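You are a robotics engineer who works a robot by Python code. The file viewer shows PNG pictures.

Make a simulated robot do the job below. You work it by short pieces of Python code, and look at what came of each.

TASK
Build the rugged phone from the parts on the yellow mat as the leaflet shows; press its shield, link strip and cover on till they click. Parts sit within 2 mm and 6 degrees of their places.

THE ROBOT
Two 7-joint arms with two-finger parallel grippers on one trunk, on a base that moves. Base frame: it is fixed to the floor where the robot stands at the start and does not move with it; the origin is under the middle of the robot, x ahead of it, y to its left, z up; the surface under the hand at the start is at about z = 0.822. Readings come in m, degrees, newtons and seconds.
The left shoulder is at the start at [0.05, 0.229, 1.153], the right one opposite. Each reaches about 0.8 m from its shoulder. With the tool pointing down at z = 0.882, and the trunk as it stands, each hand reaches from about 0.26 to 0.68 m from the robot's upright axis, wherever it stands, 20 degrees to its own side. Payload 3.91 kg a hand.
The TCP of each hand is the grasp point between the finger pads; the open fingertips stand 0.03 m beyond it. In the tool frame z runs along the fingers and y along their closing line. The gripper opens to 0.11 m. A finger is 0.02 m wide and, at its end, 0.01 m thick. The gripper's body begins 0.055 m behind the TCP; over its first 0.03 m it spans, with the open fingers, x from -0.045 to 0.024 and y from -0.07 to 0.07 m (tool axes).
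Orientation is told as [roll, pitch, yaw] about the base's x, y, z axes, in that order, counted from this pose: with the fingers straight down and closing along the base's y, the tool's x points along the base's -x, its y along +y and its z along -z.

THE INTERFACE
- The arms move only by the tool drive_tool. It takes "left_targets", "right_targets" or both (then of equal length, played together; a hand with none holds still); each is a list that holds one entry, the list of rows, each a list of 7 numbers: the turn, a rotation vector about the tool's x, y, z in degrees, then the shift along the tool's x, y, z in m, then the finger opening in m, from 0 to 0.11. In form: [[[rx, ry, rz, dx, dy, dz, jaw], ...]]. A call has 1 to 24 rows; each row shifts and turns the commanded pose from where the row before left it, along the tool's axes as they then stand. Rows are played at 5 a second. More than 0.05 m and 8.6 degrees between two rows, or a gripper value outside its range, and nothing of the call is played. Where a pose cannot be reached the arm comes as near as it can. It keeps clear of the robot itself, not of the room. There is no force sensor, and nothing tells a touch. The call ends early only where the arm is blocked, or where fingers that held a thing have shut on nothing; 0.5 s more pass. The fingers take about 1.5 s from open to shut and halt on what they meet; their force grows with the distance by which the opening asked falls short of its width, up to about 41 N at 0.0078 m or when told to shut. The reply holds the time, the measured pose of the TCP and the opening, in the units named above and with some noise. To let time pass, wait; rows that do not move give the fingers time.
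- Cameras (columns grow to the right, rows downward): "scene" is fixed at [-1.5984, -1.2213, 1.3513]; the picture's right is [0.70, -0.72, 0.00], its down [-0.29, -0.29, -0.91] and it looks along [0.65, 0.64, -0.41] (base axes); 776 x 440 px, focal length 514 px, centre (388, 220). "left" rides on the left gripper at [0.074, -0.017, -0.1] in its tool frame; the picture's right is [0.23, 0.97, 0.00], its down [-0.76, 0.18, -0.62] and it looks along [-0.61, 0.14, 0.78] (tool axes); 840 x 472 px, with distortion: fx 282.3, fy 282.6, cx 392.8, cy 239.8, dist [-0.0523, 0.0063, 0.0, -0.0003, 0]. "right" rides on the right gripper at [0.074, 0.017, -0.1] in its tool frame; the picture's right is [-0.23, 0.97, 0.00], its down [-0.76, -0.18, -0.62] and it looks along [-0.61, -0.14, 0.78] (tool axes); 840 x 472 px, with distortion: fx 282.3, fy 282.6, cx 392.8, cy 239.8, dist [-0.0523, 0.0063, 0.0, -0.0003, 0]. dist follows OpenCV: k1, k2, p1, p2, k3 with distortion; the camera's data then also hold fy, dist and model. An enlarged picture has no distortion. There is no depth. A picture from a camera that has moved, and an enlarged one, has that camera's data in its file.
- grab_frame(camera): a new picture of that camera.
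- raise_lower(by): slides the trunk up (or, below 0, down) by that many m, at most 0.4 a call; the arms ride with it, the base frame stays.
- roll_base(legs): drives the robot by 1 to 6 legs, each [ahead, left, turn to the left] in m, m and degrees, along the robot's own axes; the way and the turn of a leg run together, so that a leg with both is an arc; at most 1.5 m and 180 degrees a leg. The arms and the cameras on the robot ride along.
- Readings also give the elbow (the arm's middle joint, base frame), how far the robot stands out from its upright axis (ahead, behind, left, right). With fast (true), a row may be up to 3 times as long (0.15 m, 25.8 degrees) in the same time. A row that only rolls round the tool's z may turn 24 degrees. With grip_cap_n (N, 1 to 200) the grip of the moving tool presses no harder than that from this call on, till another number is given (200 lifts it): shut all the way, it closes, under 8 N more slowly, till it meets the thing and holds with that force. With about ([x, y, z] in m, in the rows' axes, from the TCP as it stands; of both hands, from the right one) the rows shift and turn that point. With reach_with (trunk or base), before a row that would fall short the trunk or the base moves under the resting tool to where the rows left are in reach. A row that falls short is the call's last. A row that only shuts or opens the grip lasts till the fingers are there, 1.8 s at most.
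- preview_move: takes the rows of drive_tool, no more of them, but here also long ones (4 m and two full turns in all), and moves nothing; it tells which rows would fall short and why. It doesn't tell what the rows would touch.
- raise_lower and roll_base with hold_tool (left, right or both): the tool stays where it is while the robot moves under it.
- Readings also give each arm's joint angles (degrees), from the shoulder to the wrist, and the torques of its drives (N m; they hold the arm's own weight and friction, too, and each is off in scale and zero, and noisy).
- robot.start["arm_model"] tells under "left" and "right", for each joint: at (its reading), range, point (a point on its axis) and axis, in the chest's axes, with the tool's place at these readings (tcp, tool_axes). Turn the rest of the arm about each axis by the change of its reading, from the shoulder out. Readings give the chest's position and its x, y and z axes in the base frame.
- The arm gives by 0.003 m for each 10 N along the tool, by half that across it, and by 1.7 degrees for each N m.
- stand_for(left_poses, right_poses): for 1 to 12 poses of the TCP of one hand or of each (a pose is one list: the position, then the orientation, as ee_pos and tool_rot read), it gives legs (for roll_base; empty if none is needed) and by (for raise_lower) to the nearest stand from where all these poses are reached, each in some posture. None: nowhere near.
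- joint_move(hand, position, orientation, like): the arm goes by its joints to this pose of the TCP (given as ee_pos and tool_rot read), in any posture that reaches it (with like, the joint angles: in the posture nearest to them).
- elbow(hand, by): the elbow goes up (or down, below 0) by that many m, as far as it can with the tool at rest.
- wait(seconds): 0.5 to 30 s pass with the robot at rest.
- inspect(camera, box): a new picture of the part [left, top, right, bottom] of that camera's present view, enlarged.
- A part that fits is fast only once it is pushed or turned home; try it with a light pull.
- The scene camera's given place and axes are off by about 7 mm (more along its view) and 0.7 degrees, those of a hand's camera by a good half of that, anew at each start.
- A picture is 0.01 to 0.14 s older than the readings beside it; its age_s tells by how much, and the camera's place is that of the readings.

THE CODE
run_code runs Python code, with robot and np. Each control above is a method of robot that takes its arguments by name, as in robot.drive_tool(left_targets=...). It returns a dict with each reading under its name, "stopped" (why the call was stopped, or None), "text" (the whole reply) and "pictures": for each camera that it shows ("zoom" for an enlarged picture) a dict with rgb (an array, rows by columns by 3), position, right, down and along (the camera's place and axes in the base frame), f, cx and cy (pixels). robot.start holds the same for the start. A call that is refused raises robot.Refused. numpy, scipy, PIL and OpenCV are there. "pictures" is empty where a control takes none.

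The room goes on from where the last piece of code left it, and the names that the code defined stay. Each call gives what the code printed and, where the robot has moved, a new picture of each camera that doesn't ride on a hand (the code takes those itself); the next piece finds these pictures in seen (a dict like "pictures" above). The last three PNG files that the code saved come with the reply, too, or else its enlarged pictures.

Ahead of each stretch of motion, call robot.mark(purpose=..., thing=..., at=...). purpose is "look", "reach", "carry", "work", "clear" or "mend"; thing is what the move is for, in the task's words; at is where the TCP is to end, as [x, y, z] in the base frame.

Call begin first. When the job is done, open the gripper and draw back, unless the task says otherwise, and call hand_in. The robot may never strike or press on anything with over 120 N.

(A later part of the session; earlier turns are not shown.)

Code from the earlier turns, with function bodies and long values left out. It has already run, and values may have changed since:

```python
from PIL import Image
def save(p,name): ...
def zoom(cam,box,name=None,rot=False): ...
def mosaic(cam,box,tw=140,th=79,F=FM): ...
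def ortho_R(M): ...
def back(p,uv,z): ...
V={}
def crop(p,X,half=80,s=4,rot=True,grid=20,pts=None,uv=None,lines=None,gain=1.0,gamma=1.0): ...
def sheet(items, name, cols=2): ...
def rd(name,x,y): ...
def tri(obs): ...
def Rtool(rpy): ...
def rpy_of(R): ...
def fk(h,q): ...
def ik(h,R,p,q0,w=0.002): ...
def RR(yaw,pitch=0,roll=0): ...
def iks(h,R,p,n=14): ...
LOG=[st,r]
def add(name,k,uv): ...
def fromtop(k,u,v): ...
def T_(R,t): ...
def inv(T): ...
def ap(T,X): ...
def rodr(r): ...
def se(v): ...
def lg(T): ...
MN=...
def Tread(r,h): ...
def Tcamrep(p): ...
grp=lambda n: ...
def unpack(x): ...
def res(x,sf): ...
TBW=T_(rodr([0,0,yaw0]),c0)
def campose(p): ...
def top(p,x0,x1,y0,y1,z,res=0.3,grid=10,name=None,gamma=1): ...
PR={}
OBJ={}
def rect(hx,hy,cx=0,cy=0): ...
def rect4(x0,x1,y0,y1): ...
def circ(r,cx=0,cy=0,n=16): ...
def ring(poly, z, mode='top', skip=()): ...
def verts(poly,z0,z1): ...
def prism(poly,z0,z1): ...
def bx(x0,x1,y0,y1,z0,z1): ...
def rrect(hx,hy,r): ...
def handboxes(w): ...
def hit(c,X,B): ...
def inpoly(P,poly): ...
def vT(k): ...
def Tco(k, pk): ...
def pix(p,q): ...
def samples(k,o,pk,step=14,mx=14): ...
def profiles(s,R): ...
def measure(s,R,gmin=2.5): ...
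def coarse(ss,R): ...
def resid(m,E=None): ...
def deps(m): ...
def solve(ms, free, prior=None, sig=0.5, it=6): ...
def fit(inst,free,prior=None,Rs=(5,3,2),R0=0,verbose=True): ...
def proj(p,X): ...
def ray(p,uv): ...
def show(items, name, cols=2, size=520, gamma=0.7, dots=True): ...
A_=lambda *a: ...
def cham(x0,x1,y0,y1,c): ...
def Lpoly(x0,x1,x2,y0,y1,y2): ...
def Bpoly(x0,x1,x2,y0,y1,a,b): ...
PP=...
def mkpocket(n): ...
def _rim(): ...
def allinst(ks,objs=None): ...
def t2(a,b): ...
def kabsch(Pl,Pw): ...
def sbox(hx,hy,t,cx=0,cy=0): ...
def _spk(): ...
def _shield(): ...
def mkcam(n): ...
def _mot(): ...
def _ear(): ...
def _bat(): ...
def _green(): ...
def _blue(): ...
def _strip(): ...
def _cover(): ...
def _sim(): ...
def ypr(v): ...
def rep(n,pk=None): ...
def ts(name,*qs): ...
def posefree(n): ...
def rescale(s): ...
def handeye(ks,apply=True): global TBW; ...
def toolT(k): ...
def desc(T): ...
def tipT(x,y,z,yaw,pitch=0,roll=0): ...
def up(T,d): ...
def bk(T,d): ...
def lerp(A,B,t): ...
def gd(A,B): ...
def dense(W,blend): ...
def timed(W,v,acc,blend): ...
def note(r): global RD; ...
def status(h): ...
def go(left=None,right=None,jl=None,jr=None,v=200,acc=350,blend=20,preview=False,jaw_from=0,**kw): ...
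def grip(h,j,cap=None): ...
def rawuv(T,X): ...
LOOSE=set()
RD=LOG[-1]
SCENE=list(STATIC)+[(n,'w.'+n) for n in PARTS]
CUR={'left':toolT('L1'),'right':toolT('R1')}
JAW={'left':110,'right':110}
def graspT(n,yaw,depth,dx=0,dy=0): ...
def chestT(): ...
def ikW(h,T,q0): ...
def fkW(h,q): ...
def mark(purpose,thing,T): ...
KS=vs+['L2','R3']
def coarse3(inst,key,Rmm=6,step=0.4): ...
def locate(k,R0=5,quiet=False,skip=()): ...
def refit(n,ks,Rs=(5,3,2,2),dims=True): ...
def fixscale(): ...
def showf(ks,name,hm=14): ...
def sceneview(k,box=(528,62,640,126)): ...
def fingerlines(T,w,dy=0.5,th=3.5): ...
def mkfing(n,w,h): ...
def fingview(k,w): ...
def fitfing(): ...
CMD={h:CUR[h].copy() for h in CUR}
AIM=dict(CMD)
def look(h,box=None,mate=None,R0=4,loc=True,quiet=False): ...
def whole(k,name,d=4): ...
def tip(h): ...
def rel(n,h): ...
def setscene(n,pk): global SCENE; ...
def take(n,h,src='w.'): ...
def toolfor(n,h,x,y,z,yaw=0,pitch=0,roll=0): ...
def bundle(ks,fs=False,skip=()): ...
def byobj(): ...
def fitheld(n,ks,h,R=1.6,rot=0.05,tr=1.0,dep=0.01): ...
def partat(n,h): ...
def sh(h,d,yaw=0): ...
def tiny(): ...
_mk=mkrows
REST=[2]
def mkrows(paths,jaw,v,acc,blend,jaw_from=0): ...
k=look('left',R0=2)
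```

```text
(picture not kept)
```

```python
kr=look('right',[400,0,840,200],R0=2); tiny()
for k in('L2','L4','L5','L7','L8','L10','L11','L12','L13'):
    l=V[k]['rd']; T=toolT(k); Tr=inv(TBW)@Tread(l,'left'); Tc=inv(TBW)@Tcamrep(V[k])@inv(MN['left']); Tq=fkW('left',l['left_joint angles'])[0]
    print(k,l['clock'],l['left_joint angles'],l['left_elbow'],l['chest position'],l['robot x, y, heading'])
    print('    vis',np.round(T[:3,3],2),np.round(rpy_of(T[:3,:3]),3),'read-vis',np.round((Tr-T)[:3,3],2),'cam-vis',np.round((Tc-T)[:3,3],2),np.round(lg(Tc@inv(T))[:3],2),'fk-vis',np.round((Tq-T)[:3,3],2))
```

```text
R14 n 745/769 med 0.13 in1 0.99 tip [  21.53 -210.43   62.32] ypr [-10.47  -0.07   0.01] | vs aim [-0.16  0.    0.1 ] [-0.01 -0.04 -0.01] | vs cmd [-0.16  0.    0.1 ]
L2 10.1 [93.4, 4.6, -109.0, 68.0, -90.7, 94.4, -31.5] [0.5939, 0.1088, 1.1643] [0.1855, -0.0303, 1.1516] [0.1841, -0.0316, -14.6]
    vis [83.9  66.89 64.06] [  1.423 -23.195  85.436] read-vis [-0.87  0.3   0.61] cam-vis [0.57 1.8  1.23] [ 0.06 -0.06  0.01] fk-vis [-0.79 -0.74 -0.02]
L4 11.4 [90.3, 7.4, -112.8, 69.3, -92.5, 88.9, -31.6] [0.5991, 0.1218, 1.1449] [0.1856, -0.0302, 1.1513] [0.1841, -0.0316, -14.6]
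    vis [83.71 90.67 19.78] [  1.529 -22.693  85.366] read-vis [-0.92  0.19  1.59] cam-vis [1.36 1.3  0.44] [ 0.07  0.06 -0.08] fk-vis [-0.78  0.57 -0.44]
L5 12.4 [89.5, 7.4, -113.1, 68.5, -92.5, 88.7, -31.5] [0.5983, 0.1218, 1.1409] [0.1855, -0.0302, 1.1513] [0.1841, -0.0316, -14.6]
    vis [83.21 94.92 12.3 ] [  1.988 -22.899  85.936] read-vis [-0.3  -0.11  1.07] cam-vis [0.06 0.03 2.46] [ 0.13 -0.01 -0.06] fk-vis [-0.64 -0.5  -0.01]
L7 14.0 [89.5, 7.4, -113.1, 68.5, -92.5, 88.7, -31.5] [0.5983, 0.1218, 1.1409] [0.1855, -0.0302, 1.1513] [0.1841, -0.0316, -14.6]
    vis [83.2  94.96 12.14] [  1.979 -22.894  85.945] read-vis [-0.29 -0.15  1.13] cam-vis [0.05 0.07 2.5 ] [ 0.13 -0.01 -0.07] fk-vis [-0.63 -0.54  0.16]
L8 18.4 [91.9, 10.6, -106.4, 102.7, -92.0, 73.8, 92.7] [0.5974, 0.1384, 1.1552] [0.1855, -0.0301, 1.1515] [0.1841, -0.0316, -14.6]
    vis [-65.53 -19.67  37.59] [   0.145    0.248 -179.782] read-vis [-0.16  0.67  1.37] cam-vis [-1.46  1.38  0.2 ] [-0.13  0.05 -0.03] fk-vis [-0.58 -0.64 -0.8 ]
L10 19.1 [91.7, 10.5, -106.5, 102.6, -92.2, 73.6, 92.7] [0.5983, 0.1391, 1.1549] [0.1855, -0.0302, 1.1515] [0.1841, -0.0316, -14.6]
    vis [-65.37 -19.51  35.48] [   0.123    0.239 -179.839] read-vis [-0.    0.5   0.19] cam-vis [-0.33  1.86  0.54] [-0.07  0.01 -0.1 ] fk-vis [-0.97 -1.52 -0.35]
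L11 19.6 [91.7, 10.5, -106.5, 102.6, -92.2, 73.6, 92.7] [0.5983, 0.1391, 1.1549] [0.1855, -0.0302, 1.1515] [0.1841, -0.0316, -14.6]
    vis [-65.42 -19.57  35.14] [   0.124    0.244 -179.845] read-vis [0.07 0.46 0.53] cam-vis [-0.26  1.91  0.87] [-0.08 -0.   -0.1 ] fk-vis [-0.92 -1.46 -0.01]
L12 20.5 [91.6, 10.5, -106.7, 102.5, -92.3, 73.5, 92.7] [0.5989, 0.1395, 1.1534] [0.1855, -0.0302, 1.1515] [0.1841, -0.0316, -14.6]
    vis [-65.35 -19.56  33.83] [   0.12    0.25 -179.84] read-vis [-0.49 -0.09 -0.16] cam-vis [-1.31  0.32  1.03] [-0.07 -0.04 -0.04] fk-vis [-0.69 -0.82 -0.32]
L13 21.2 [91.5, 10.3, -106.6, 102.5, -92.4, 73.5, 92.8] [0.6002, 0.138, 1.1525] [0.1855, -0.0302, 1.1515] [0.1841, -0.0316, -14.6]
    vis [-65.98 -20.57  33.84] [   0.116    0.262 -179.862] read-vis [ 0.07 -0.03  1.33] cam-vis [-0.83  1.6   1.19] [-0.07  0.03 -0.07] fk-vis [-1.03 -1.39 -0.37]
at 21 s; pictures: z.png
```

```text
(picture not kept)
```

```python
go(left=sh('left',[0.34,0.62,0]),v=30,acc=200)
k=look('left',R0=2); partat('spk','left'); tiny(); print(RD['left_joint angles'],RD['left_joint torques'])
```

```text
left read tip [-65.88 -20.66   5.17] ypr [-179.91    0.1     0.3 ] w 26.5 q [  92   10 -107  102  -92   74   93] t 21.9
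L15 n 819/961 med 0.24 in1 0.91 tip [-65.83 -20.54   3.79] ypr [-179.85    0.25    0.12] | vs aim [-0.33 -0.53 -0.04] [-0.01  0.02  0.01] | vs cmd [0.93 1.06 0.28]
part at [-62.35 -20.59   6.22] ypr [ 0.01 -0.18 -0.06]
[91.5, 10.3, -106.6, 102.5, -92.4, 73.5, 92.8] [12.7, 0.55, 6.0, 0.99, -0.15, -0.03, -0.03]
at 22 s; pictures: scene, z.png
```

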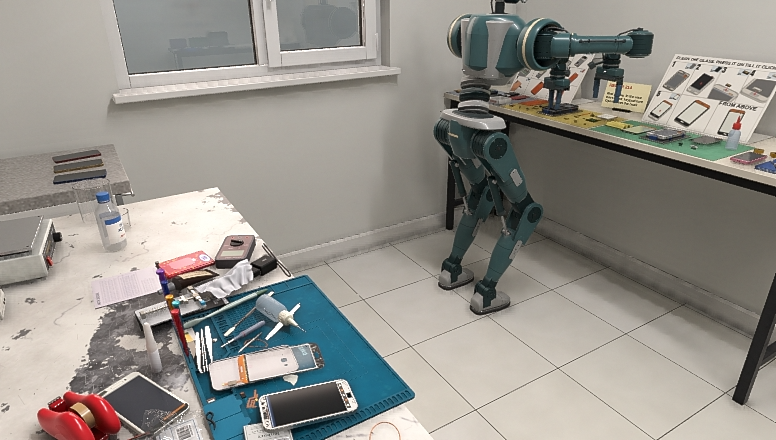

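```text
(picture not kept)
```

```python
go(left=sh('left',[0.23,0.28,0]),v=30,acc=200)
k=look('left',R0=2); partat('spk','left'); tiny()
for l in LOG[-4:]: print(l['left_joint angles'],l['left_joint torques'])
```

```text
left read tip [-65.76 -20.31   4.17] ypr [-179.81    0.1     0.3 ] w 26.5 q [  92   10 -107  103  -92   74   93] t 22.6
L16 n 828/967 med 0.25 in1 0.91 tip [-65.25 -19.58   3.76] ypr [-179.83    0.25    0.12] | vs aim [ 0.35  0.68 -0.03] [ 0.   -0.    0.02] | vs cmd [1.28 1.74 0.25]
part at [-61.77 -19.64   6.19] ypr [ 0.03 -0.19 -0.06]
[91.6, 10.5, -106.7, 102.5, -92.3, 73.5, 92.7] [12.42, -0.12, 6.11, 0.99, -0.14, -0.03, -0.05]
[91.5, 10.3, -106.6, 102.5, -92.4, 73.5, 92.8] [12.38, 0.29, 6.06, 0.91, -0.12, -0.06, -0.05]
[91.5, 10.3, -106.6, 102.5, -92.4, 73.5, 92.8] [12.7, 0.55, 6.0, 0.99, -0.15, -0.03, -0.03]
[91.5, 10.5, -106.7, 102.6, -92.4, 73.5, 92.7] [12.69, -0.01, 6.08, 1.04, -0.14, -0.03, -0.03]
at 23 s; pictures: scene, z.png
```

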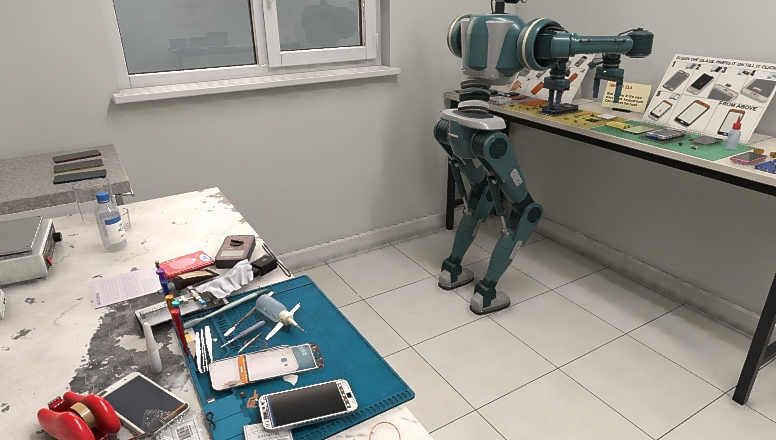

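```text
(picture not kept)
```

```python
def steps(h,ds,rest=2,jaw=None):
    rows=[]; R=CUR[h][:3,:3]
    for d in ds: rows.append([0.,0.,0.]+[float(a)/1000 for a in R.T@np.array(d,float)]+[JAW[h]/1000])
    rows+=[[0.,0,0,0,0,0,JAW[h]/1000]]*rest
    r=robot.drive_tool(**{h+'_targets':[rows]}); note(r); T=T_(np.eye(3),np.sum(ds,0))@CUR[h]
    CMD[h]=CMD[h]@inv(CUR[h])@T; CUR[h]=AIM[h]=T; status(h)
steps('left',[[0.8,1.3,0],[0,0,0],[-1.03,-1.64,0]])
k=look('left',R0=2); partat('spk','left'); tiny()
for l in LOG[-1:]: print(l['left_joint angles'],l['left_joint torques'])
```

```text
left read tip [-67.12 -18.6    4.17] ypr [-179.91    0.1     0.3 ] w 26.5 q [  92   11 -107  103  -92   74   93] t 23.7
L17 n 805/945 med 0.22 in1 0.90 tip [-66.05 -18.95   3.72] ypr [-179.84    0.25    0.12] | vs aim [-0.57  0.97 -0.05] [ 0.   -0.   -0.02] | vs cmd [0.71 2.71 0.21]
part at [-62.57 -19.01   6.14] ypr [ 0.01 -0.19 -0.06]
[91.6, 10.6, -106.7, 102.8, -92.4, 73.5, 92.8] [12.53, -0.21, 6.05, 0.95, -0.13, -0.04, -0.05]
at 24 s; pictures: scene, z.png
```

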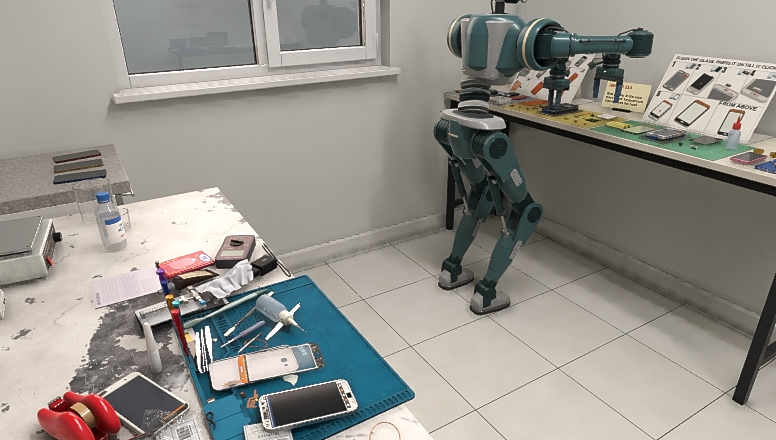

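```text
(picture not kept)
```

```python
def wr(h,dx,dy,dz=0,yaw=0):
    c=ap(CUR[h],[0,0,-190]); L=c[2]-tip(h)[2]
    return T_(np.eye(3),c+[0,0,dz])@T_(rodr([np.degrees(dy/L),-np.degrees(dx/L),yaw]),[0,0,0])@T_(np.eye(3),-c)@CUR[h]
go(left=wr('left',0.57,-0.99),v=30,acc=60)
k=look('left',R0=2); partat('spk','left'); tiny()
for l in LOG[-1:]: print(l['left_joint angles'],l['left_joint torques'])
for kk in('L8','L11','L12','L13','L15','L16','L17',k): print(kk,np.round(ap(toolT(kk),[0,0,-190]),2))
```

```text
left read tip [-65.49 -20.56   5.47] ypr [-179.91    0.1     0.3 ] w 26.5 q [  92   10 -107  102  -92   74   93] t 24.6
L18 n 816/962 med 0.24 in1 0.91 tip [-65.85 -20.45   3.68] ypr [-179.86    0.24    0.13] | vs aim [-0.37 -0.5  -0.04] [ 0.25  0.16 -0.01] | vs cmd [0.34 2.21 0.17]
part at [-62.37 -20.5    6.11] ypr [-0.   -0.18 -0.06]
[91.5, 10.3, -106.6, 102.5, -92.4, 73.6, 92.8] [12.47, 0.69, 6.0, 1.1, -0.14, -0.04, -0.03]
L8 [-66.36 -19.19 227.59]
L11 [-66.23 -19.16 225.14]
L12 [-66.18 -19.16 223.83]
L13 [-66.85 -20.19 223.83]
L15 [-66.78 -20.07 223.79]
L16 [-66.21 -19.11 223.76]
L17 [-67.02 -18.49 223.71]
L18 [-66.78 -19.97 223.68]
at 25 s; pictures: scene, z.png
```

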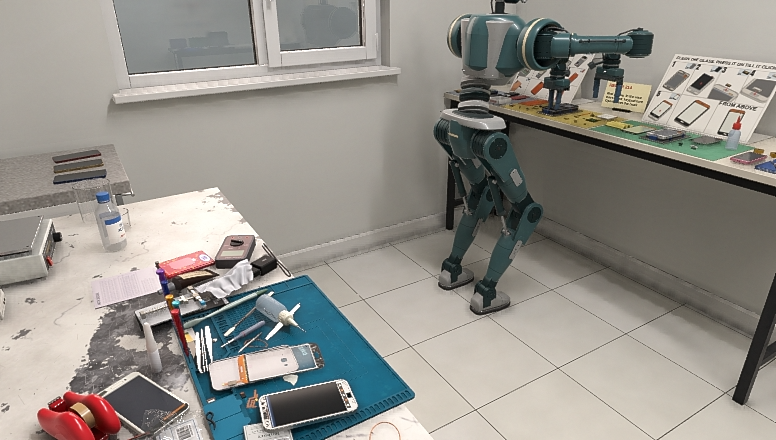

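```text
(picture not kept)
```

```python
def rt(h,d,rv):
    c=CUR[h][:3,3]; return T_(np.eye(3),c+np.array(d,float))@T_(rodr(rv),[0,0,0])@T_(np.eye(3),-c)@CUR[h]
go(left=rt('left',[0.15,0.98,0],[-0.36,0.6,0]),v=30,acc=120)
k=look('left',R0=2); W=partat('spk','left'); tiny(); print('bottom',ap(W,[0,0,-5.6]))
T0=toolT('L12')
for kk in('L8','L11','L12','L13','L15','L16','L17','L18',k): print(kk,np.round(toolT(kk)[:3,3]-T0[:3,3],2),np.round(lg(toolT(kk)@inv(T0))[:3],2))
```

```text
left read tip [-67.58 -19.88   4.27] ypr [-179.81   -0.1     0.8 ] w 26.5 q [  91   11 -106  103  -92   73   92] t 25.5
L19 n 821/962 med 0.22 in1 0.91 tip [-66.36 -19.72   3.74] ypr [-179.79   -0.12    0.76] | vs aim [-0.35 -0.06  0.06] [-0.27 -0.23  0.07] | vs cmd [-0.01  2.14  0.23]
part at [-62.86 -19.74   6.14] ypr [ 0.06  0.18 -0.69]
bottom [-62.8825 -19.8111   0.5441]
L8 [-0.19 -0.11  3.77] [-0.02  0.    0.06]
L11 [-0.08 -0.01  1.31] [-0.    0.01 -0.  ]
L12 [0. 0. 0.] [0. 0. 0.]
L13 [-0.63 -1.01  0.01] [ 0.   -0.01 -0.02]
L15 [-0.61 -0.92 -0.04] [-0.    0.   -0.01]
L16 [-0.04  0.04 -0.06] [-0.   -0.    0.01]
L17 [-0.84  0.67 -0.11] [-0. -0. -0.]
L18 [-0.63 -0.82 -0.15] [-0.01  0.01 -0.02]
L19 [-0.95  0.24 -0.09] [-0.64  0.37  0.05]
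at 26 s; pictures: scene, z.png
```

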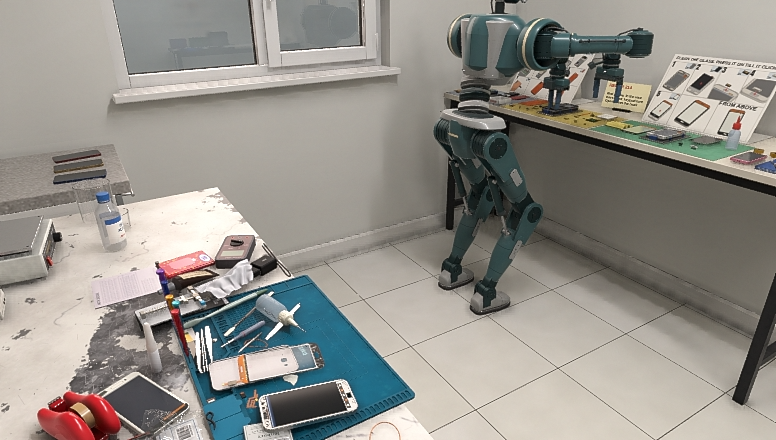

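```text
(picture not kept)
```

```python
print(RD['text'])
go(left=rt('left',[0.88,-0.19,0],[0,0,0]),v=30,acc=120)
k=look('left',R0=2); W=partat('spk','left'); tiny(); print('bottom',ap(W,[0,0,-5.6]))
def hist(ks,k0):
    T0=toolT(k0); C0=V[k0]['cmd']; h=V[k0]['cam']
    for kk in ks:
        l=V[kk]['rd']; print(kk,'act',np.round(toolT(kk)[:3,3]-T0[:3,3],2),np.round(lg(toolT(kk)@inv(T0))[:3],2),'cmd',np.round(V[kk]['cmd'][:3,3]-C0[:3,3],2),np.round(lg(V[kk]['cmd']@inv(C0))[:3],2),l[h+'_joint angles'],l[h+'_joint torques'])
hist(('L8','L11','L12','L13','L15','L16','L17','L18','L19',k),'L16')
```

```text
clock: 25.5
left_ee_pos: [0.5354, -0.1433, 0.88]
left_tool_rot: [0.8, -0.1, 165.9]
left_width: 0.0265
left_joint angles: [91.3, 11.0, -106.4, 102.9, -92.3, 73.1, 92.5]
left_joint torques: [12.43, -0.15, 6.08, 1.0, -0.12, -0.05, -0.05]
left_elbow: [0.6015, 0.1418, 1.1526]
right_ee_pos: [0.5726, -0.3503, 0.9378]
right_tool_rot: [0.0, 0.0, -24.7]
right_width: 0.1099
right_joint angles: [92.7, 48.3, -97.8, 103.9, -89.6, 84.0, -114.4]
right_joint torques: [13.7, 0.05, 5.83, -0.68, 0.0, 0.02, 0.05]
right_elbow: [0.3369, -0.5312, 1.1613]
left joints allow a turn about the tool's z of: [260.0, -80.0]
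trunk travel left (down, up): [-0.373, 0.13]
robot x, y, heading: [0.1841, -0.0316, -14.6]
stands out: [0.504, 0.295, 0.324, 0.512]
chest position: [0.1855, -0.0302, 1.1515]
chest axes: [[0.9677, -0.252, 0.0], [0.252, 0.9677, 0.0], [0.0, 0.0, 1.0]]
left read tip [-65.65 -19.39   4.17] ypr [-179.81   -0.1     0.8 ] w 26.5 q [  91   11 -106  103  -92   73   92] t 26.2
L20 n 817/967 med 0.24 in1 0.92 tip [-65.56 -20.27   3.7 ] ypr [-179.82   -0.12    0.75] | vs aim [-0.08 -0.36 -0.04] [ 0.01 -0.   -0.03] | vs cmd [-0.09  1.78  0.19]
part at [-62.07 -20.3    6.1 ] ypr [ 0.03  0.18 -0.68]
bottom [-62.0834 -20.3649   0.504 ]
L8 act [-0.15 -0.15  3.83] [-0.02  0.    0.05] cmd [0.06 0.18 4.9 ] [ 0. -0.  0.] [91.9, 10.6, -106.4, 102.7, -92.0, 73.8, 92.7] [12.18, 0.18, 5.82, 0.73, -0.19, -0.1, -0.08]
L11 act [-0.04 -0.05  1.38] [-0.    0.01 -0.02] cmd [-0.02 -0.06  1.3 ] [ 0. -0.  0.] [91.7, 10.5, -106.5, 102.6, -92.2, 73.6, 92.7] [12.88, 0.13, 6.07, 0.95, -0.13, -0.02, -0.03]
L12 act [ 0.04 -0.04  0.06] [ 0.    0.   -0.01] cmd [-0.22 -0.45  0.1 ] [-0. -0.  0.] [91.6, 10.5, -106.7, 102.5, -92.3, 73.5, 92.7] [12.42, -0.12, 6.11, 0.99, -0.14, -0.03, -0.05]
L13 act [-0.6  -1.05  0.07] [ 0.01 -0.01 -0.03] cmd [-0.57 -0.9  -0.  ] [-0. -0. -0.] [91.5, 10.3, -106.6, 102.5, -92.4, 73.5, 92.8] [12.38, 0.29, 6.06, 0.91, -0.12, -0.06, -0.05]
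L15 act [-0.58 -0.96  0.03] [-0.    0.   -0.02] cmd [-0.23 -0.28 -0.  ] [-0. -0. -0.] [91.5, 10.3, -106.6, 102.5, -92.4, 73.5, 92.8] [12.7, 0.55, 6.0, 0.99, -0.15, -0.03, -0.03]
L16 act [0. 0. 0.] [0. 0. 0.] cmd [0. 0. 0.] [0. 0. 0.] [91.5, 10.5, -106.7, 102.6, -92.4, 73.5, 92.7] [12.69, -0.01, 6.08, 1.04, -0.14, -0.03, -0.03]
L17 act [-0.8   0.63 -0.05] [ 0.   -0.   -0.02] cmd [-0.23 -0.34 -0.  ] [ 0. -0. -0.] [91.6, 10.6, -106.7, 102.8, -92.4, 73.5, 92.8] [12.53, -0.21, 6.05, 0.95, -0.13, -0.04, -0.05]
L18 act [-0.59 -0.86 -0.08] [-0.    0.01 -0.03] cmd [ 0.26 -1.19  0.  ] [-0.26 -0.15 -0.  ] [91.5, 10.3, -106.6, 102.5, -92.4, 73.6, 92.8] [12.47, 0.69, 6.0, 1.1, -0.14, -0.04, -0.03]
L19 act [-0.91  0.2  -0.03] [-0.63  0.37  0.03] cmd [ 0.41 -0.21  0.  ] [-0.62  0.45  0.  ] [91.3, 11.0, -106.4, 102.9, -92.3, 73.1, 92.5] [12.43, -0.15, 6.08, 1.0, -0.12, -0.05, -0.05]
L20 act [-0.12 -0.36 -0.07] [-0.63  0.37  0.  ] cmd [ 1.29 -0.41 -0.  ] [-0.62  0.45  0.  ] [91.3, 10.9, -106.4, 102.6, -92.2, 73.1, 92.3] [12.5, 0.03, 6.02, 1.13, -0.15, -0.06, -0.02]
at 26 s; pictures: scene, z.png
```

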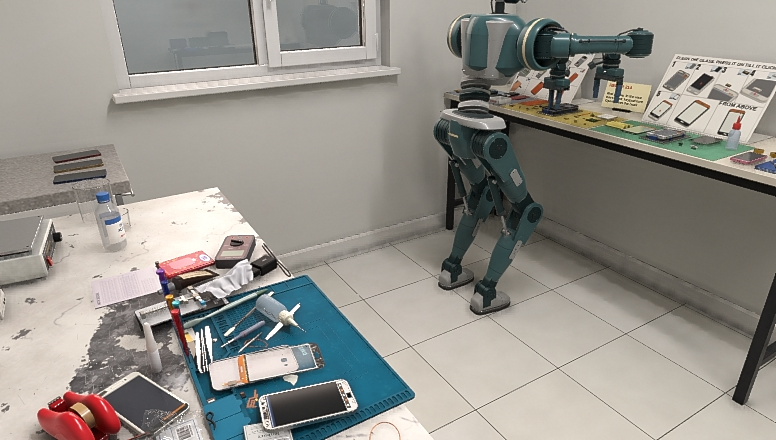

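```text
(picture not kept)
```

```python
go(left=rt('left',[0,0,-1.1],[0,0,0]),v=30,acc=120)
k=look('left',R0=2); W=fitheld('spk',[k],'left'); print('bottom',ap(W,[0,0,-5.6]))
hist(('L19','L20',k),'L16'); show([(k,tip('left'),28)],'a',1,(800,700),dots=False,gamma=0.55)
```

```text
left read tip [-65.04 -19.34   2.77] ypr [-179.81   -0.1     0.8 ] w 26.5 q [  91   11 -106  103  -92   73   92] t 26.9
L21 n 816/955 med 0.24 in1 0.90 tip [-65.16 -19.58   2.76] ypr [-179.84   -0.12    0.75] | vs aim [0.4  0.69 0.16] [-0.01  0.   -0.01] | vs cmd [0.32 2.47 0.35]
held n 90/90 med 0.29 in1 0.73 | tool in part tip [-3.46  0.07 -2.41] ypr [-179.94    0.06    0.07]
part at [-61.69 -19.61   5.16] ypr [ 0.11  0.18 -0.69]
bottom [-61.7068 -19.6799  -0.4409]
L19 act [-0.91  0.2  -0.03] [-0.63  0.37  0.03] cmd [ 0.41 -0.21  0.  ] [-0.62  0.45  0.  ] [91.3, 11.0, -106.4, 102.9, -92.3, 73.1, 92.5] [12.43, -0.15, 6.08, 1.0, -0.12, -0.05, -0.05]
L20 act [-0.12 -0.36 -0.07] [-0.63  0.37  0.  ] cmd [ 1.29 -0.41 -0.  ] [-0.62  0.45  0.  ] [91.3, 10.9, -106.4, 102.6, -92.2, 73.1, 92.3] [12.5, 0.03, 6.02, 1.13, -0.15, -0.06, -0.02]
L21 act [ 0.28  0.34 -1.01] [-0.63  0.37 -0.01] cmd [ 1.29 -0.4  -1.1 ] [-0.62  0.45  0.  ] [91.2, 11.0, -106.5, 102.6, -92.3, 73.0, 92.2] [12.48, 0.68, 5.92, 0.94, -0.18, 0.02, -0.04]
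at 27 s; pictures: scene, a.png
```

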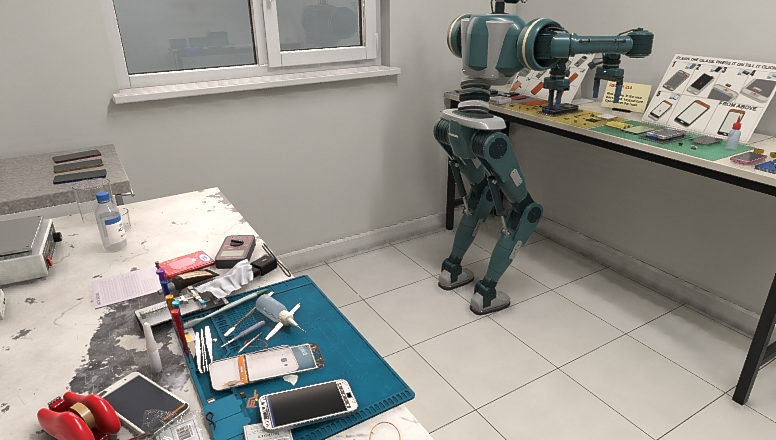

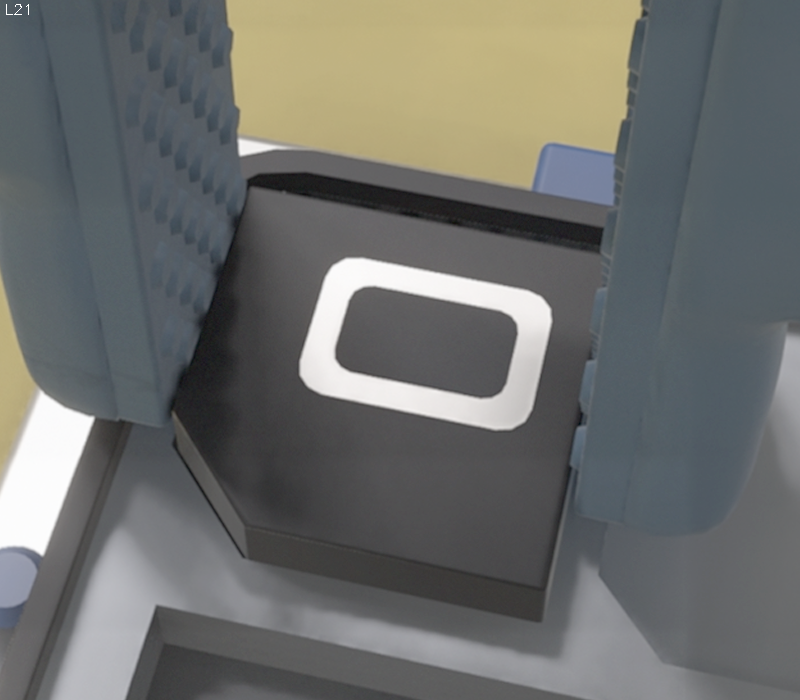

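```python
src=r'''
DEST=dict(spk=(-62,-20,-0.4,'pK'),mot=(-68,28,-0.1,'pV'),ear=(73,-8,-0.5,'pE'),bcam=(50,25,0.6,'pC'),gcam=(67,25,0.6,'pG'),blue=(-62,8,-1,'pU'),green=(49.5,-0.5,-1,'pM'),bat=(-10,0,-0.5,'pB'))
def dropped(n,yaw=0):
    d=DEST[n]; PR['p.'+n]=A_(0,0,yaw,*d[:3]); setscene(n,'p.'+n); LOOSE.add(n)
    if d[3]: setscene(d[3],'gone')
def seated(n,ks,free=None,Rs=(6,4,2.5,2)):
    fit([(k,n,'p.'+n) for k in ks],{'p.'+n:free or posefree(n)},Rs=Rs); rep(n,'p.'+n)
'''
open('lib9.py','w').write(src); exec(src)
mark('clear','speaker',CUR['left'])
grip('left',31); dropped('spk')
k=look('left',R0=2); hist((k,),'L16'); show([(k,[-62,-20,0],28)],'a',1,(800,700),dots=True,gamma=0.55); seated('spk',[k])
```

```text
left read tip [-65.02 -19.21   2.67] ypr [-179.81   -0.2     0.8 ] w 30.6 q [  91   11 -106  103  -92   73   92] t 27.5
L22 n 807/944 med 0.24 in1 0.90 tip [-65.11 -19.48   2.72] ypr [-179.82   -0.13    0.75] | vs aim [0.45 0.79 0.12] [0.   0.01 0.  ] | vs cmd [0.36 2.57 0.31]
L22 act [ 0.33  0.43 -1.05] [-0.62  0.37  0.01] cmd [ 1.29 -0.4  -1.1 ] [-0.62  0.45  0.  ] [91.2, 11.0, -106.5, 102.6, -92.3, 73.1, 92.2] [12.68, 0.28, 6.13, 1.09, -0.13, -0.06, -0.03]
fit n 73/94 med 0.23 in1 0.84
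spk pos [-60.49 -19.6    2.66] ypr [ 0.09 -0.26 -0.45] dim [12.99 13.42  6.87  5.57 -2.99  2.01  5.63  8.07  0.34]
at 28 s; pictures: scene, a.png
```

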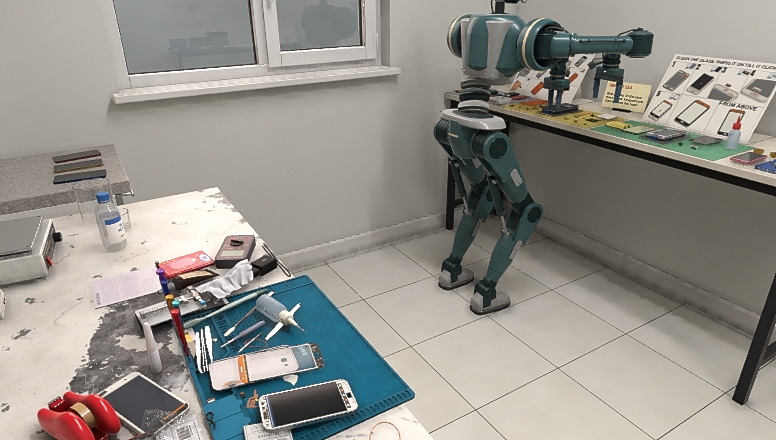

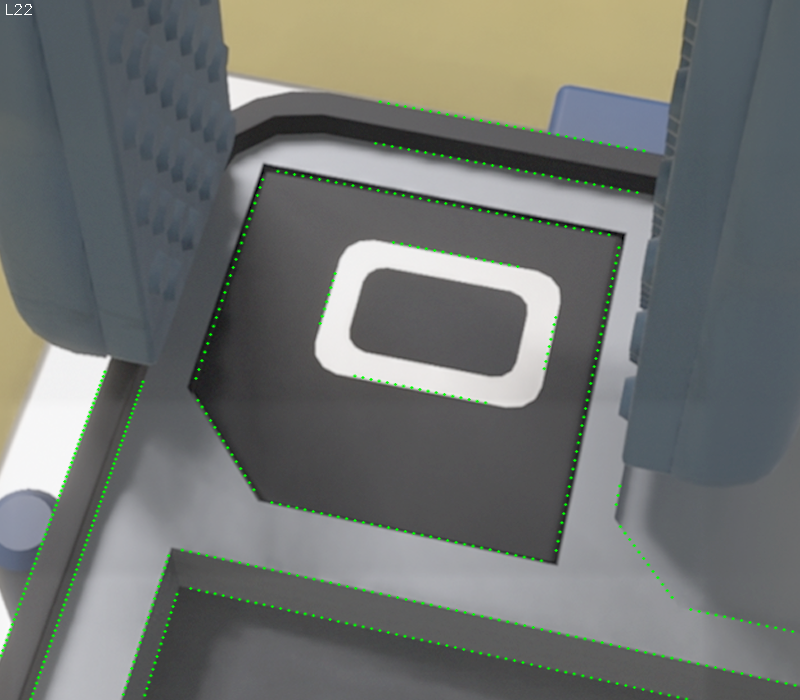

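```python
FILLED=set()
def mkpocket(n):
    def f():
        poly=PP[n](PR[n])
        return (ring(poly,0,'flat') if n in FILLED else np.r_[ring(poly,0,'flat'),ring(poly,-PR[n][-1],'back')]),[],poly
    OBJ[n]=f
for n in PP: mkpocket(n)
def done(n,keep=False):
    if not keep: setscene(n,'gone')
    else: LOOSE.discard(n)
    if DEST[n][3] and not keep: FILLED.add(DEST[n][3]); setscene(DEST[n][3],None)
done('spk')
ims=[top(V[k],-76,-60,20,36,0,0.035,0,gamma=0.6) for k in('L22','L1')]+[top(V[k],-103,-87,147,163,-14.55,0.035,0,gamma=0.8) for k in('R0','L2')]
Image.fromarray(np.hstack([i[:450,:450] for i in ims])).save('a.png')
```

```text
at 28 s; pictures: a.png
```

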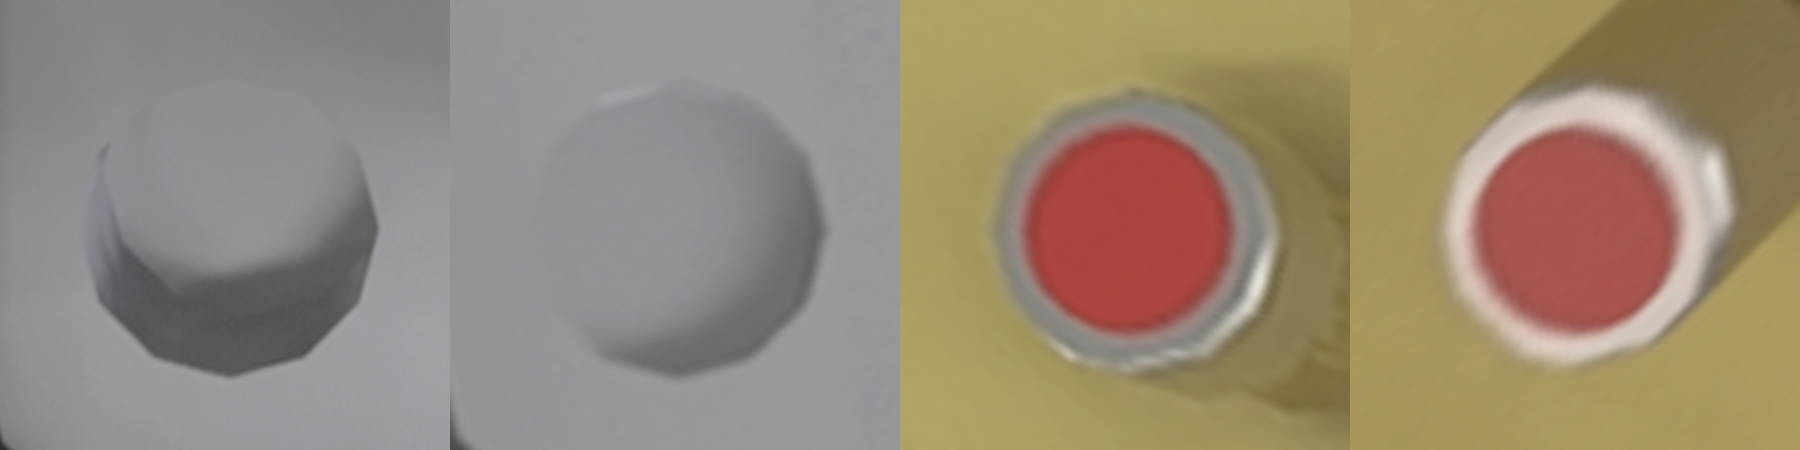

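```python
G=graspT('mot',165,1.1); mark('reach','vibration motor',G)
go(left=[up(CUR['left'],20),up(G,38),up(G,9)],jl=17,v=190,acc=400,blend=16,jaw_from=2)
k=look('left'); KS.append(k); refit('mot',KS); rel('mot','left'); show([(k,PR['w.mot'][3:],22)],'a',1,(700,600))
```

```text
left read tip [-95.02 152.38  -6.13] ypr [165.19  -0.2    0.1 ] w 18.6 q [  94   43 -114  126 -100   71   69] t 29.9
L23 n 484/588 med 0.30 in1 0.93 tip [-93.96 153.24  -6.93] ypr [165.21  -0.3    0.11] | vs aim [ 1.07 -1.8  -0.24] [-0.03  0.32  0.21] | vs cmd [ 1.4   0.71 -0.77]
fit n 167/167 med 0.20 in1 0.95
mot pos [-95.04 155.05 -14.59] ypr [0. 0. 0.] dim [4.67 3.4  3.6 ]
tool in mot tip [ 1.07 -1.81  7.67] ypr [165.21  -0.3    0.11]
at 30 s; pictures: scene, a.png
```

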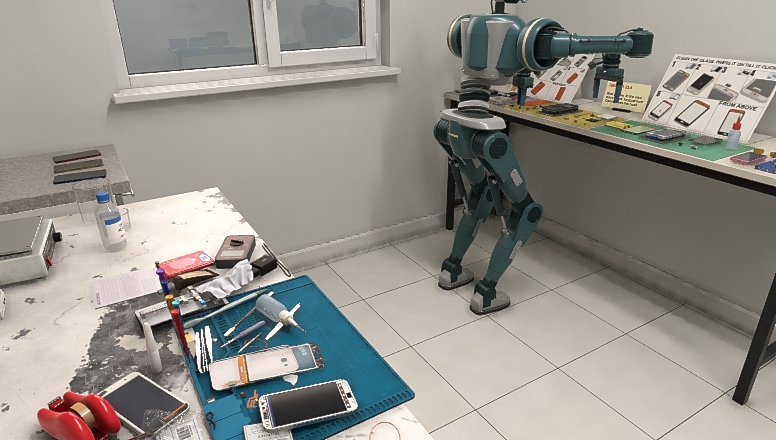

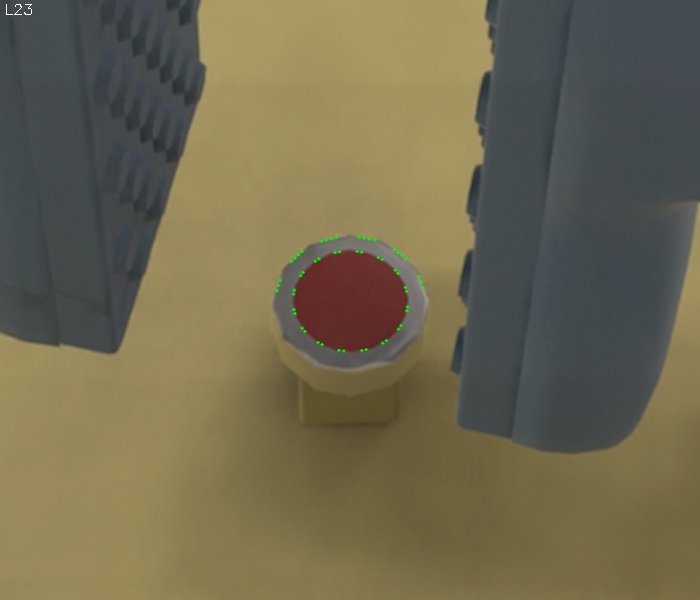

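```python
src=r'''
JC={}
def jm(h,T,fresh=False):
    # short joint move so that the seen pose becomes T
    if fresh or h not in JC:
        B=Tread(RD,h); B[:3,:3]=(TBW@CUR[h])[:3,:3]
    else: B=JC[h]
    B=B@inv(CUR[h])@T
    r=robot.joint_move(hand=h,position=[float(a)/1000 for a in B[:3,3]],orientation=[float(a) for a in rpy_of(B[:3,:3])],like=[float(a) for a in RD[h+'_joint angles']]); note(r)
    JC[h]=B; CUR[h]=AIM[h]=T; CMD[h]=inv(TBW)@B; status(h)
'''
open('lib10.py','w').write(src); exec(src)
G=graspT('mot',165,1.1)
jm('left',up(G,3.5),True)
k=look('left',R0=3); rel('mot','left'); tiny(); print(RD['left_joint angles'],RD['chest position'])
```

```text
left read tip [-94.31 154.01 -12.73] ypr [165.19  -0.4    0.2 ] w 18.6 q [  92   44 -113  126 -101   72   68] t 30.6
L24 n 456/555 med 0.35 in1 0.92 tip [-94.91 154.27 -12.04] ypr [165.18  -0.38   0.16] | vs aim [ 0.12 -0.78  0.16] [-0.06  0.41  0.18] | vs cmd [ 1.23  0.08 -0.64]
tool in mot tip [ 0.12 -0.78  2.56] ypr [165.18  -0.38   0.16]
[91.8, 44.0, -112.8, 125.5, -101.4, 71.8, 68.5] [0.1859, -0.0291, 1.1528]
at 31 s; pictures: scene, z.png
```

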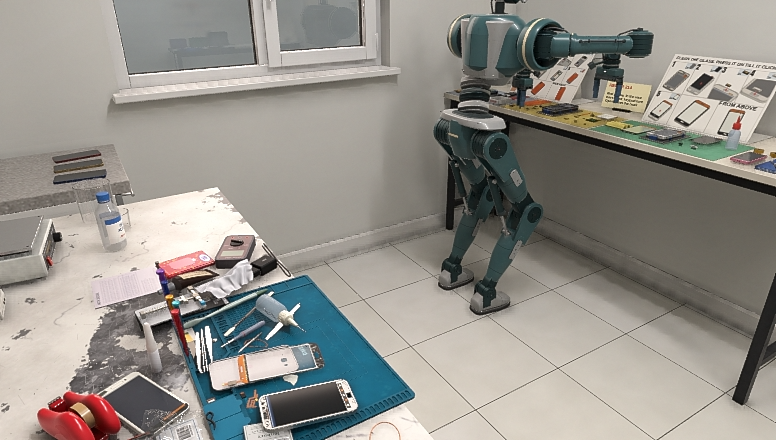

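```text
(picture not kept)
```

```python
jm('left',sh('left',[-0.12,0.78,-3.66]))
k=look('left',R0=2); rel('mot','left'); tiny(); print(RD['left_joint angles'],RD['chest position'],V[k]['rd']['clock'])
hist(('L23','L24',k),'L24')
```

```text
left read tip [-96.8  155.56 -14.33] ypr [164.99  -0.3    0.1 ] w 18.6 q [  89   45 -111  126 -103   73   68] t 31.3
L25 n 440/532 med 0.40 in1 0.90 tip [-95.92 155.2  -15.54] ypr [165.17  -0.35   0.13] | vs aim [-0.88  0.15  0.16] [ 0.02 -0.03 -0.01] | vs cmd [ 0.32  0.22 -0.48]
tool in mot tip [-0.88  0.15 -0.94] ypr [165.17  -0.35   0.13]
[89.3, 44.6, -110.8, 125.5, -102.8, 73.1, 68.2] [0.1855, -0.0286, 1.1526] 31.3
L23 act [ 0.9  -1.05  5.11] [ 0.03 -0.09  0.03] cmd [ 0.89 -1.79  5.24] [ 0.24  0.21 -0.02] [93.7, 43.4, -113.9, 125.6, -100.2, 71.1, 68.7] [10.12, -0.49, 5.25, 2.09, -0.21, -0.02, 0.01]
L24 act [0. 0. 0.] [0. 0. 0.] cmd [0. 0. 0.] [0. 0. 0.] [91.8, 44.0, -112.8, 125.5, -101.4, 71.8, 68.5] [10.82, 0.39, 5.52, 2.28, -0.12, 0.04, -0.04]
L25 act [-1.02  0.92 -3.5 ] [ 0.02 -0.03 -0.01] cmd [-0.09  0.78 -3.66] [ 0. -0.  0.] [89.3, 44.6, -110.8, 125.5, -102.8, 73.1, 68.2] [10.0, 0.28, 5.11, 1.79, -0.21, -0.1, -0.03]
at 31 s; pictures: scene, z.png
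```

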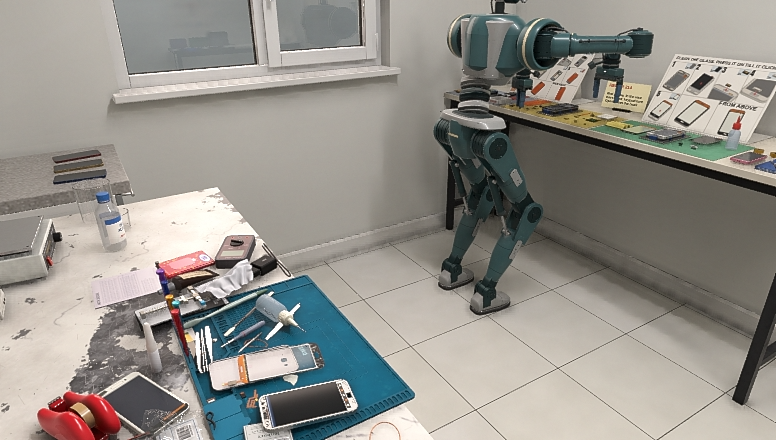

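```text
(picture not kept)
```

```python
grip('left',6,cap=4)
LOOSE.add('mot')
k=look('left',R0=2); rel('mot','left'); take('mot','left'); V[k]['scene']=list(SCENE); fitheld('mot',[k],'left')
hist(('L24','L25',k),'L24'); show([(k,PR['w.mot'][3:],18)],'a',1,(700,600))
```

```text
left read tip [-96.22 154.91 -14.43] ypr [165.29   0.2    0.2 ] w 8.6 q [  89   45 -111  126 -104   73   68] t 32.6
L26 n 425/513 med 0.45 in1 0.82 tip [-95.24 154.91 -16.26] ypr [165.24   0.13   0.33] | vs aim [-0.21 -0.14 -0.56] [-0.3  -0.45  0.07] | vs cmd [ 0.99 -0.07 -1.2 ]
tool in mot tip [-0.21 -0.14 -1.67] ypr [165.24   0.13   0.33]
held n 12/12 med 0.11 in1 0.92 | tool in part tip [-0.59  0.22 -1.67] ypr [165.24   0.13   0.33]
part at [-94.65 154.69 -14.59] ypr [-0.  0.  0.]
L24 act [0. 0. 0.] [0. 0. 0.] cmd [0. 0. 0.] [0. 0. 0.] [91.8, 44.0, -112.8, 125.5, -101.4, 71.8, 68.5] [10.82, 0.39, 5.52, 2.28, -0.12, 0.04, -0.04]
L25 act [-1.02  0.92 -3.5 ] [ 0.02 -0.03 -0.01] cmd [-0.09  0.78 -3.66] [ 0. -0.  0.] [89.3, 44.6, -110.8, 125.5, -102.8, 73.1, 68.2] [10.0, 0.28, 5.11, 1.79, -0.21, -0.1, -0.03]
L26 act [-0.57  0.79 -4.22] [-0.3  -0.45  0.07] cmd [-0.09  0.78 -3.66] [ 0. -0.  0.] [89.1, 44.8, -110.9, 125.7, -103.5, 72.8, 68.5] [10.75, 0.57, 5.19, 2.39, -0.19, 0.03, 0.01]
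at 33 s; pictures: scene, a.png
```

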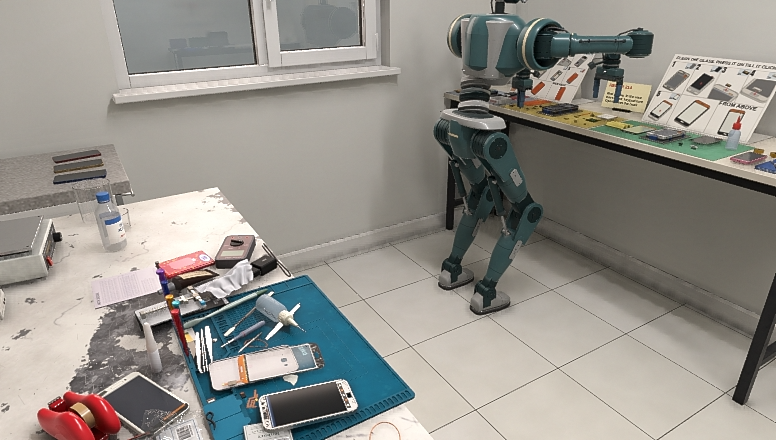

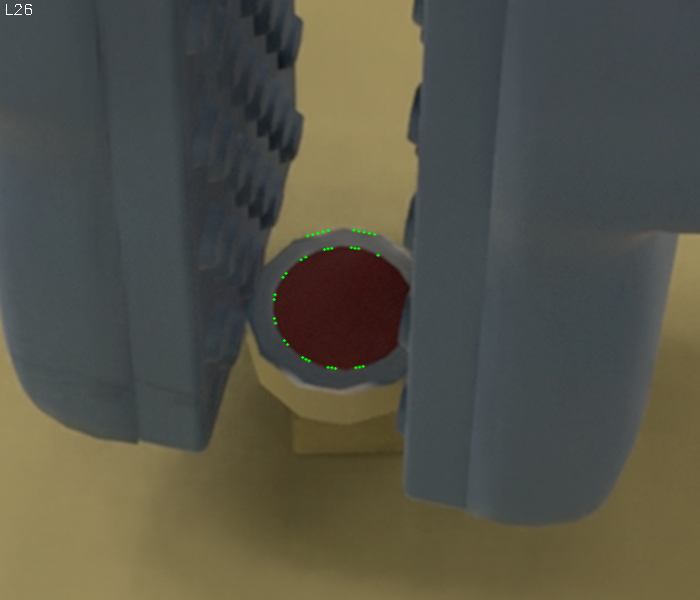

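```python
byobj_=None
locate('L25',0); byobj()
KS+=['L25','L22']; bundle(KS,skip=('spk',)); bundle(KS,skip=('spk',))
for k in('L23','L24','L25','L26'): locate(k,0)
byobj(); hist(('L23','L24','L25','L26'),'L24')
take('mot','left'); fitheld('mot',['L26'],'left')
W=CUR['left']@se(PR['@l.mot']); P=sh('left',np.array([-68,28,3.4+5])-W[:3,3])
mark('carry','vibration motor',up(P,-4))
go(left=[up(CUR['left'],36),up(P,14),P],v=170,acc=350,blend=14)
k=look('left'); fitheld('mot',[k],'left'); show([(k,tip('left'),20)],'a',1,(700,600))
```

```text
L25 n 419/510 med 0.43 in1 0.90 tip [-95.92 155.2  -15.54] ypr [165.17  -0.36   0.13] | vs aim [-0.88  0.15  0.16] [ 0.02 -0.03 -0.01] | vs cmd [ 0.32  0.23 -0.48]
{'pB': (1, 0.01), 'pU': (12, 0.23), 'pV': (41, 0.54), 'rim': (39, 0.42), 'screw': (10, 0.49), 'mat': (52, 0.59), 'ear': (65, 0.52), 'shield': (43, 0.93), 'cover': (32, 0.3), 'sim': (124, 0.22)}
fit n 10314/10966 med 0.17 in1 0.94
fit n 10416/10964 med 0.17 in1 0.94
L23 n 501/565 med 0.14 in1 0.94 tip [-93.97 153.22  -6.96] ypr [165.2   -0.29   0.1 ] | vs aim [ 1.07 -1.84  8.74] [ 0.03 -0.11  0.02] | vs cmd [ 2.27 -1.76  8.11]
L24 n 476/533 med 0.13 in1 0.93 tip [-94.91 154.25 -12.07] ypr [165.17  -0.36   0.15] | vs aim [ 0.12 -0.81  3.63] [ 0.   -0.02 -0.01] | vs cmd [ 1.32 -0.73  2.99]
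L25 n 459/510 med 0.15 in1 0.92 tip [-95.92 155.17 -15.57] ypr [165.17  -0.33   0.12] | vs aim [-0.88  0.12  0.13] [ 0.03 -0.06 -0.01] | vs cmd [ 0.32  0.19 -0.51]
L26 n 458/512 med 0.15 in1 0.94 tip [-95.22 154.82 -16.24] ypr [165.2    0.14   0.24] | vs aim [-0.18 -0.24 -0.54] [-0.21 -0.48  0.02] | vs cmd [ 1.02 -0.16 -1.18]
{'pB': (2, 0.33), 'pU': (13, 0.12), 'pV': (40, 0.2), 'rim': (38, 0.11), 'screw': (10, 0.36), 'mat': (52, 0.15), 'ear': (65, 0.21), 'shield': (82, 0.24), 'cover': (32, 0.13), 'sim': (124, 0.12)}
L23 act [ 0.9  -1.04  5.11] [ 0.03 -0.09  0.03] cmd [ 0.89 -1.79  5.24] [ 0.24  0.21 -0.02] [93.7, 43.4, -113.9, 125.6, -100.2, 71.1, 68.7] [10.12, -0.49, 5.25, 2.09, -0.21, -0.02, 0.01]
L24 act [0. 0. 0.] [0. 0. 0.] cmd [0. 0. 0.] [0. 0. 0.] [91.8, 44.0, -112.8, 125.5, -101.4, 71.8, 68.5] [10.82, 0.39, 5.52, 2.28, -0.12, 0.04, -0.04]
L25 act [-1.02  0.91 -3.5 ] [ 0.02 -0.04 -0.01] cmd [-0.09  0.78 -3.66] [ 0. -0.  0.] [89.3, 44.6, -110.8, 125.5, -102.8, 73.1, 68.2] [10.0, 0.28, 5.11, 1.79, -0.21, -0.1, -0.03]
L26 act [-0.55  0.69 -4.17] [-0.22 -0.46  0.03] cmd [-0.09  0.78 -3.66] [ 0. -0.  0.] [89.1, 44.8, -110.9, 125.7, -103.5, 72.8, 68.5] [10.75, 0.57, 5.19, 2.39, -0.19, 0.03, 0.01]
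held n 12/12 med 0.11 in1 0.92 | tool in part tip [-0.56  0.23 -1.62] ypr [165.2    0.14   0.24]
part at [-94.65 154.59 -14.62] ypr [-0.  0.  0.]
left read tip [-68.02  29.43   7.57] ypr [165.19   0.     0.  ] w 9.2 q [  90   20 -104  110  -95   76   76] t 34.7
L27 n 945/979 med 0.26 in1 0.90 tip [-68.33  28.76   7.63] ypr [165.22   0.04   0.03] | vs aim [0.23 0.54 0.85] [0.23 0.04 0.02] | vs cmd [1.66 0.58 0.31]
held n 13/13 med 0.19 in1 1.00 | tool in part tip [-0.57  0.23 -1.62] ypr [165.2    0.14   0.24]
part at [-67.76  28.53   9.25] ypr [0.02 0.05 0.23]
at 35 s; pictures: scene, a.png
```

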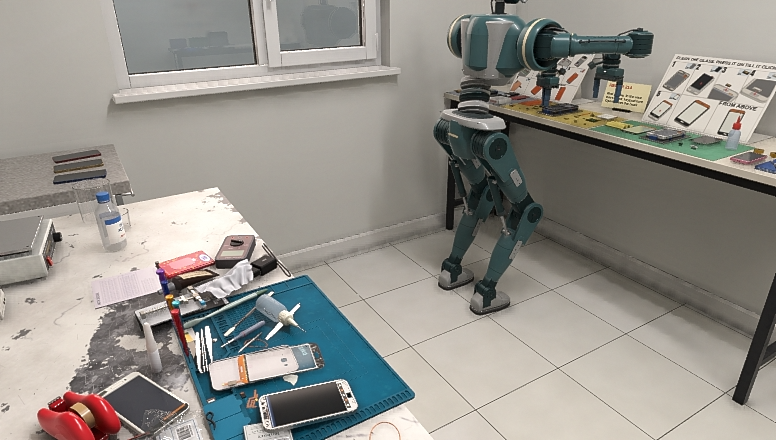

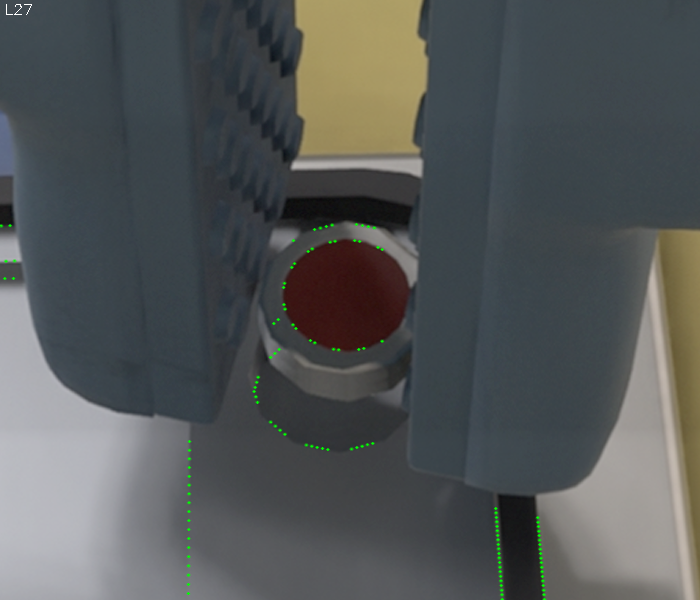

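```python
steps('left',[[-3.6,5.1,-1.3],[0,0,0],[3.6-0.24,-5.1-0.53,-3.0]])
k=look('left',R0=2); partat('mot','left'); hist(('L27',k),'L27'); tiny()
```

```text
left read tip [-70.45  29.19   2.97] ypr [165.29  -0.1   -0.1 ] w 9.2 q [  89   20 -105  110  -96   76   76] t 35.8
L28 n 806/950 med 0.58 in1 0.70 tip [-69.56  29.41   2.91] ypr [165.19  -0.16   0.07] | vs aim [-0.99  1.17 -0.43] [ 0.02  0.2  -0.03] | vs cmd [ 0.67  1.75 -0.12]
part at [-68.99  29.17   4.52] ypr [-0.01  0.25  0.25]
L27 act [0. 0. 0.] [0. 0. 0.] cmd [0. 0. 0.] [0. 0. 0.] [89.8, 20.2, -104.3, 110.1, -95.2, 76.5, 76.0] [12.41, -0.12, 5.86, 1.14, -0.12, -0.08, -0.09]
L28 act [-1.13  0.64 -4.73] [ 0.02  0.2  -0.03] cmd [-0.24 -0.53 -4.3 ] [-0. -0. -0.] [89.3, 20.0, -104.7, 109.8, -95.8, 76.3, 76.2] [12.08, -0.5, 5.82, 0.97, -0.42, -0.32, -0.01]
at 36 s; pictures: scene, z.png
```

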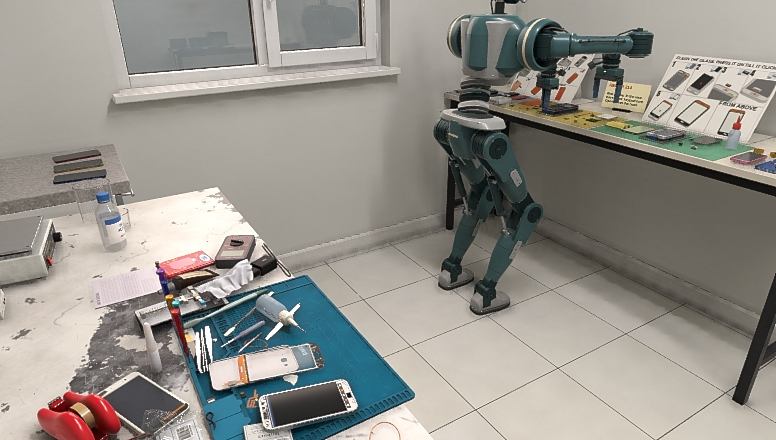

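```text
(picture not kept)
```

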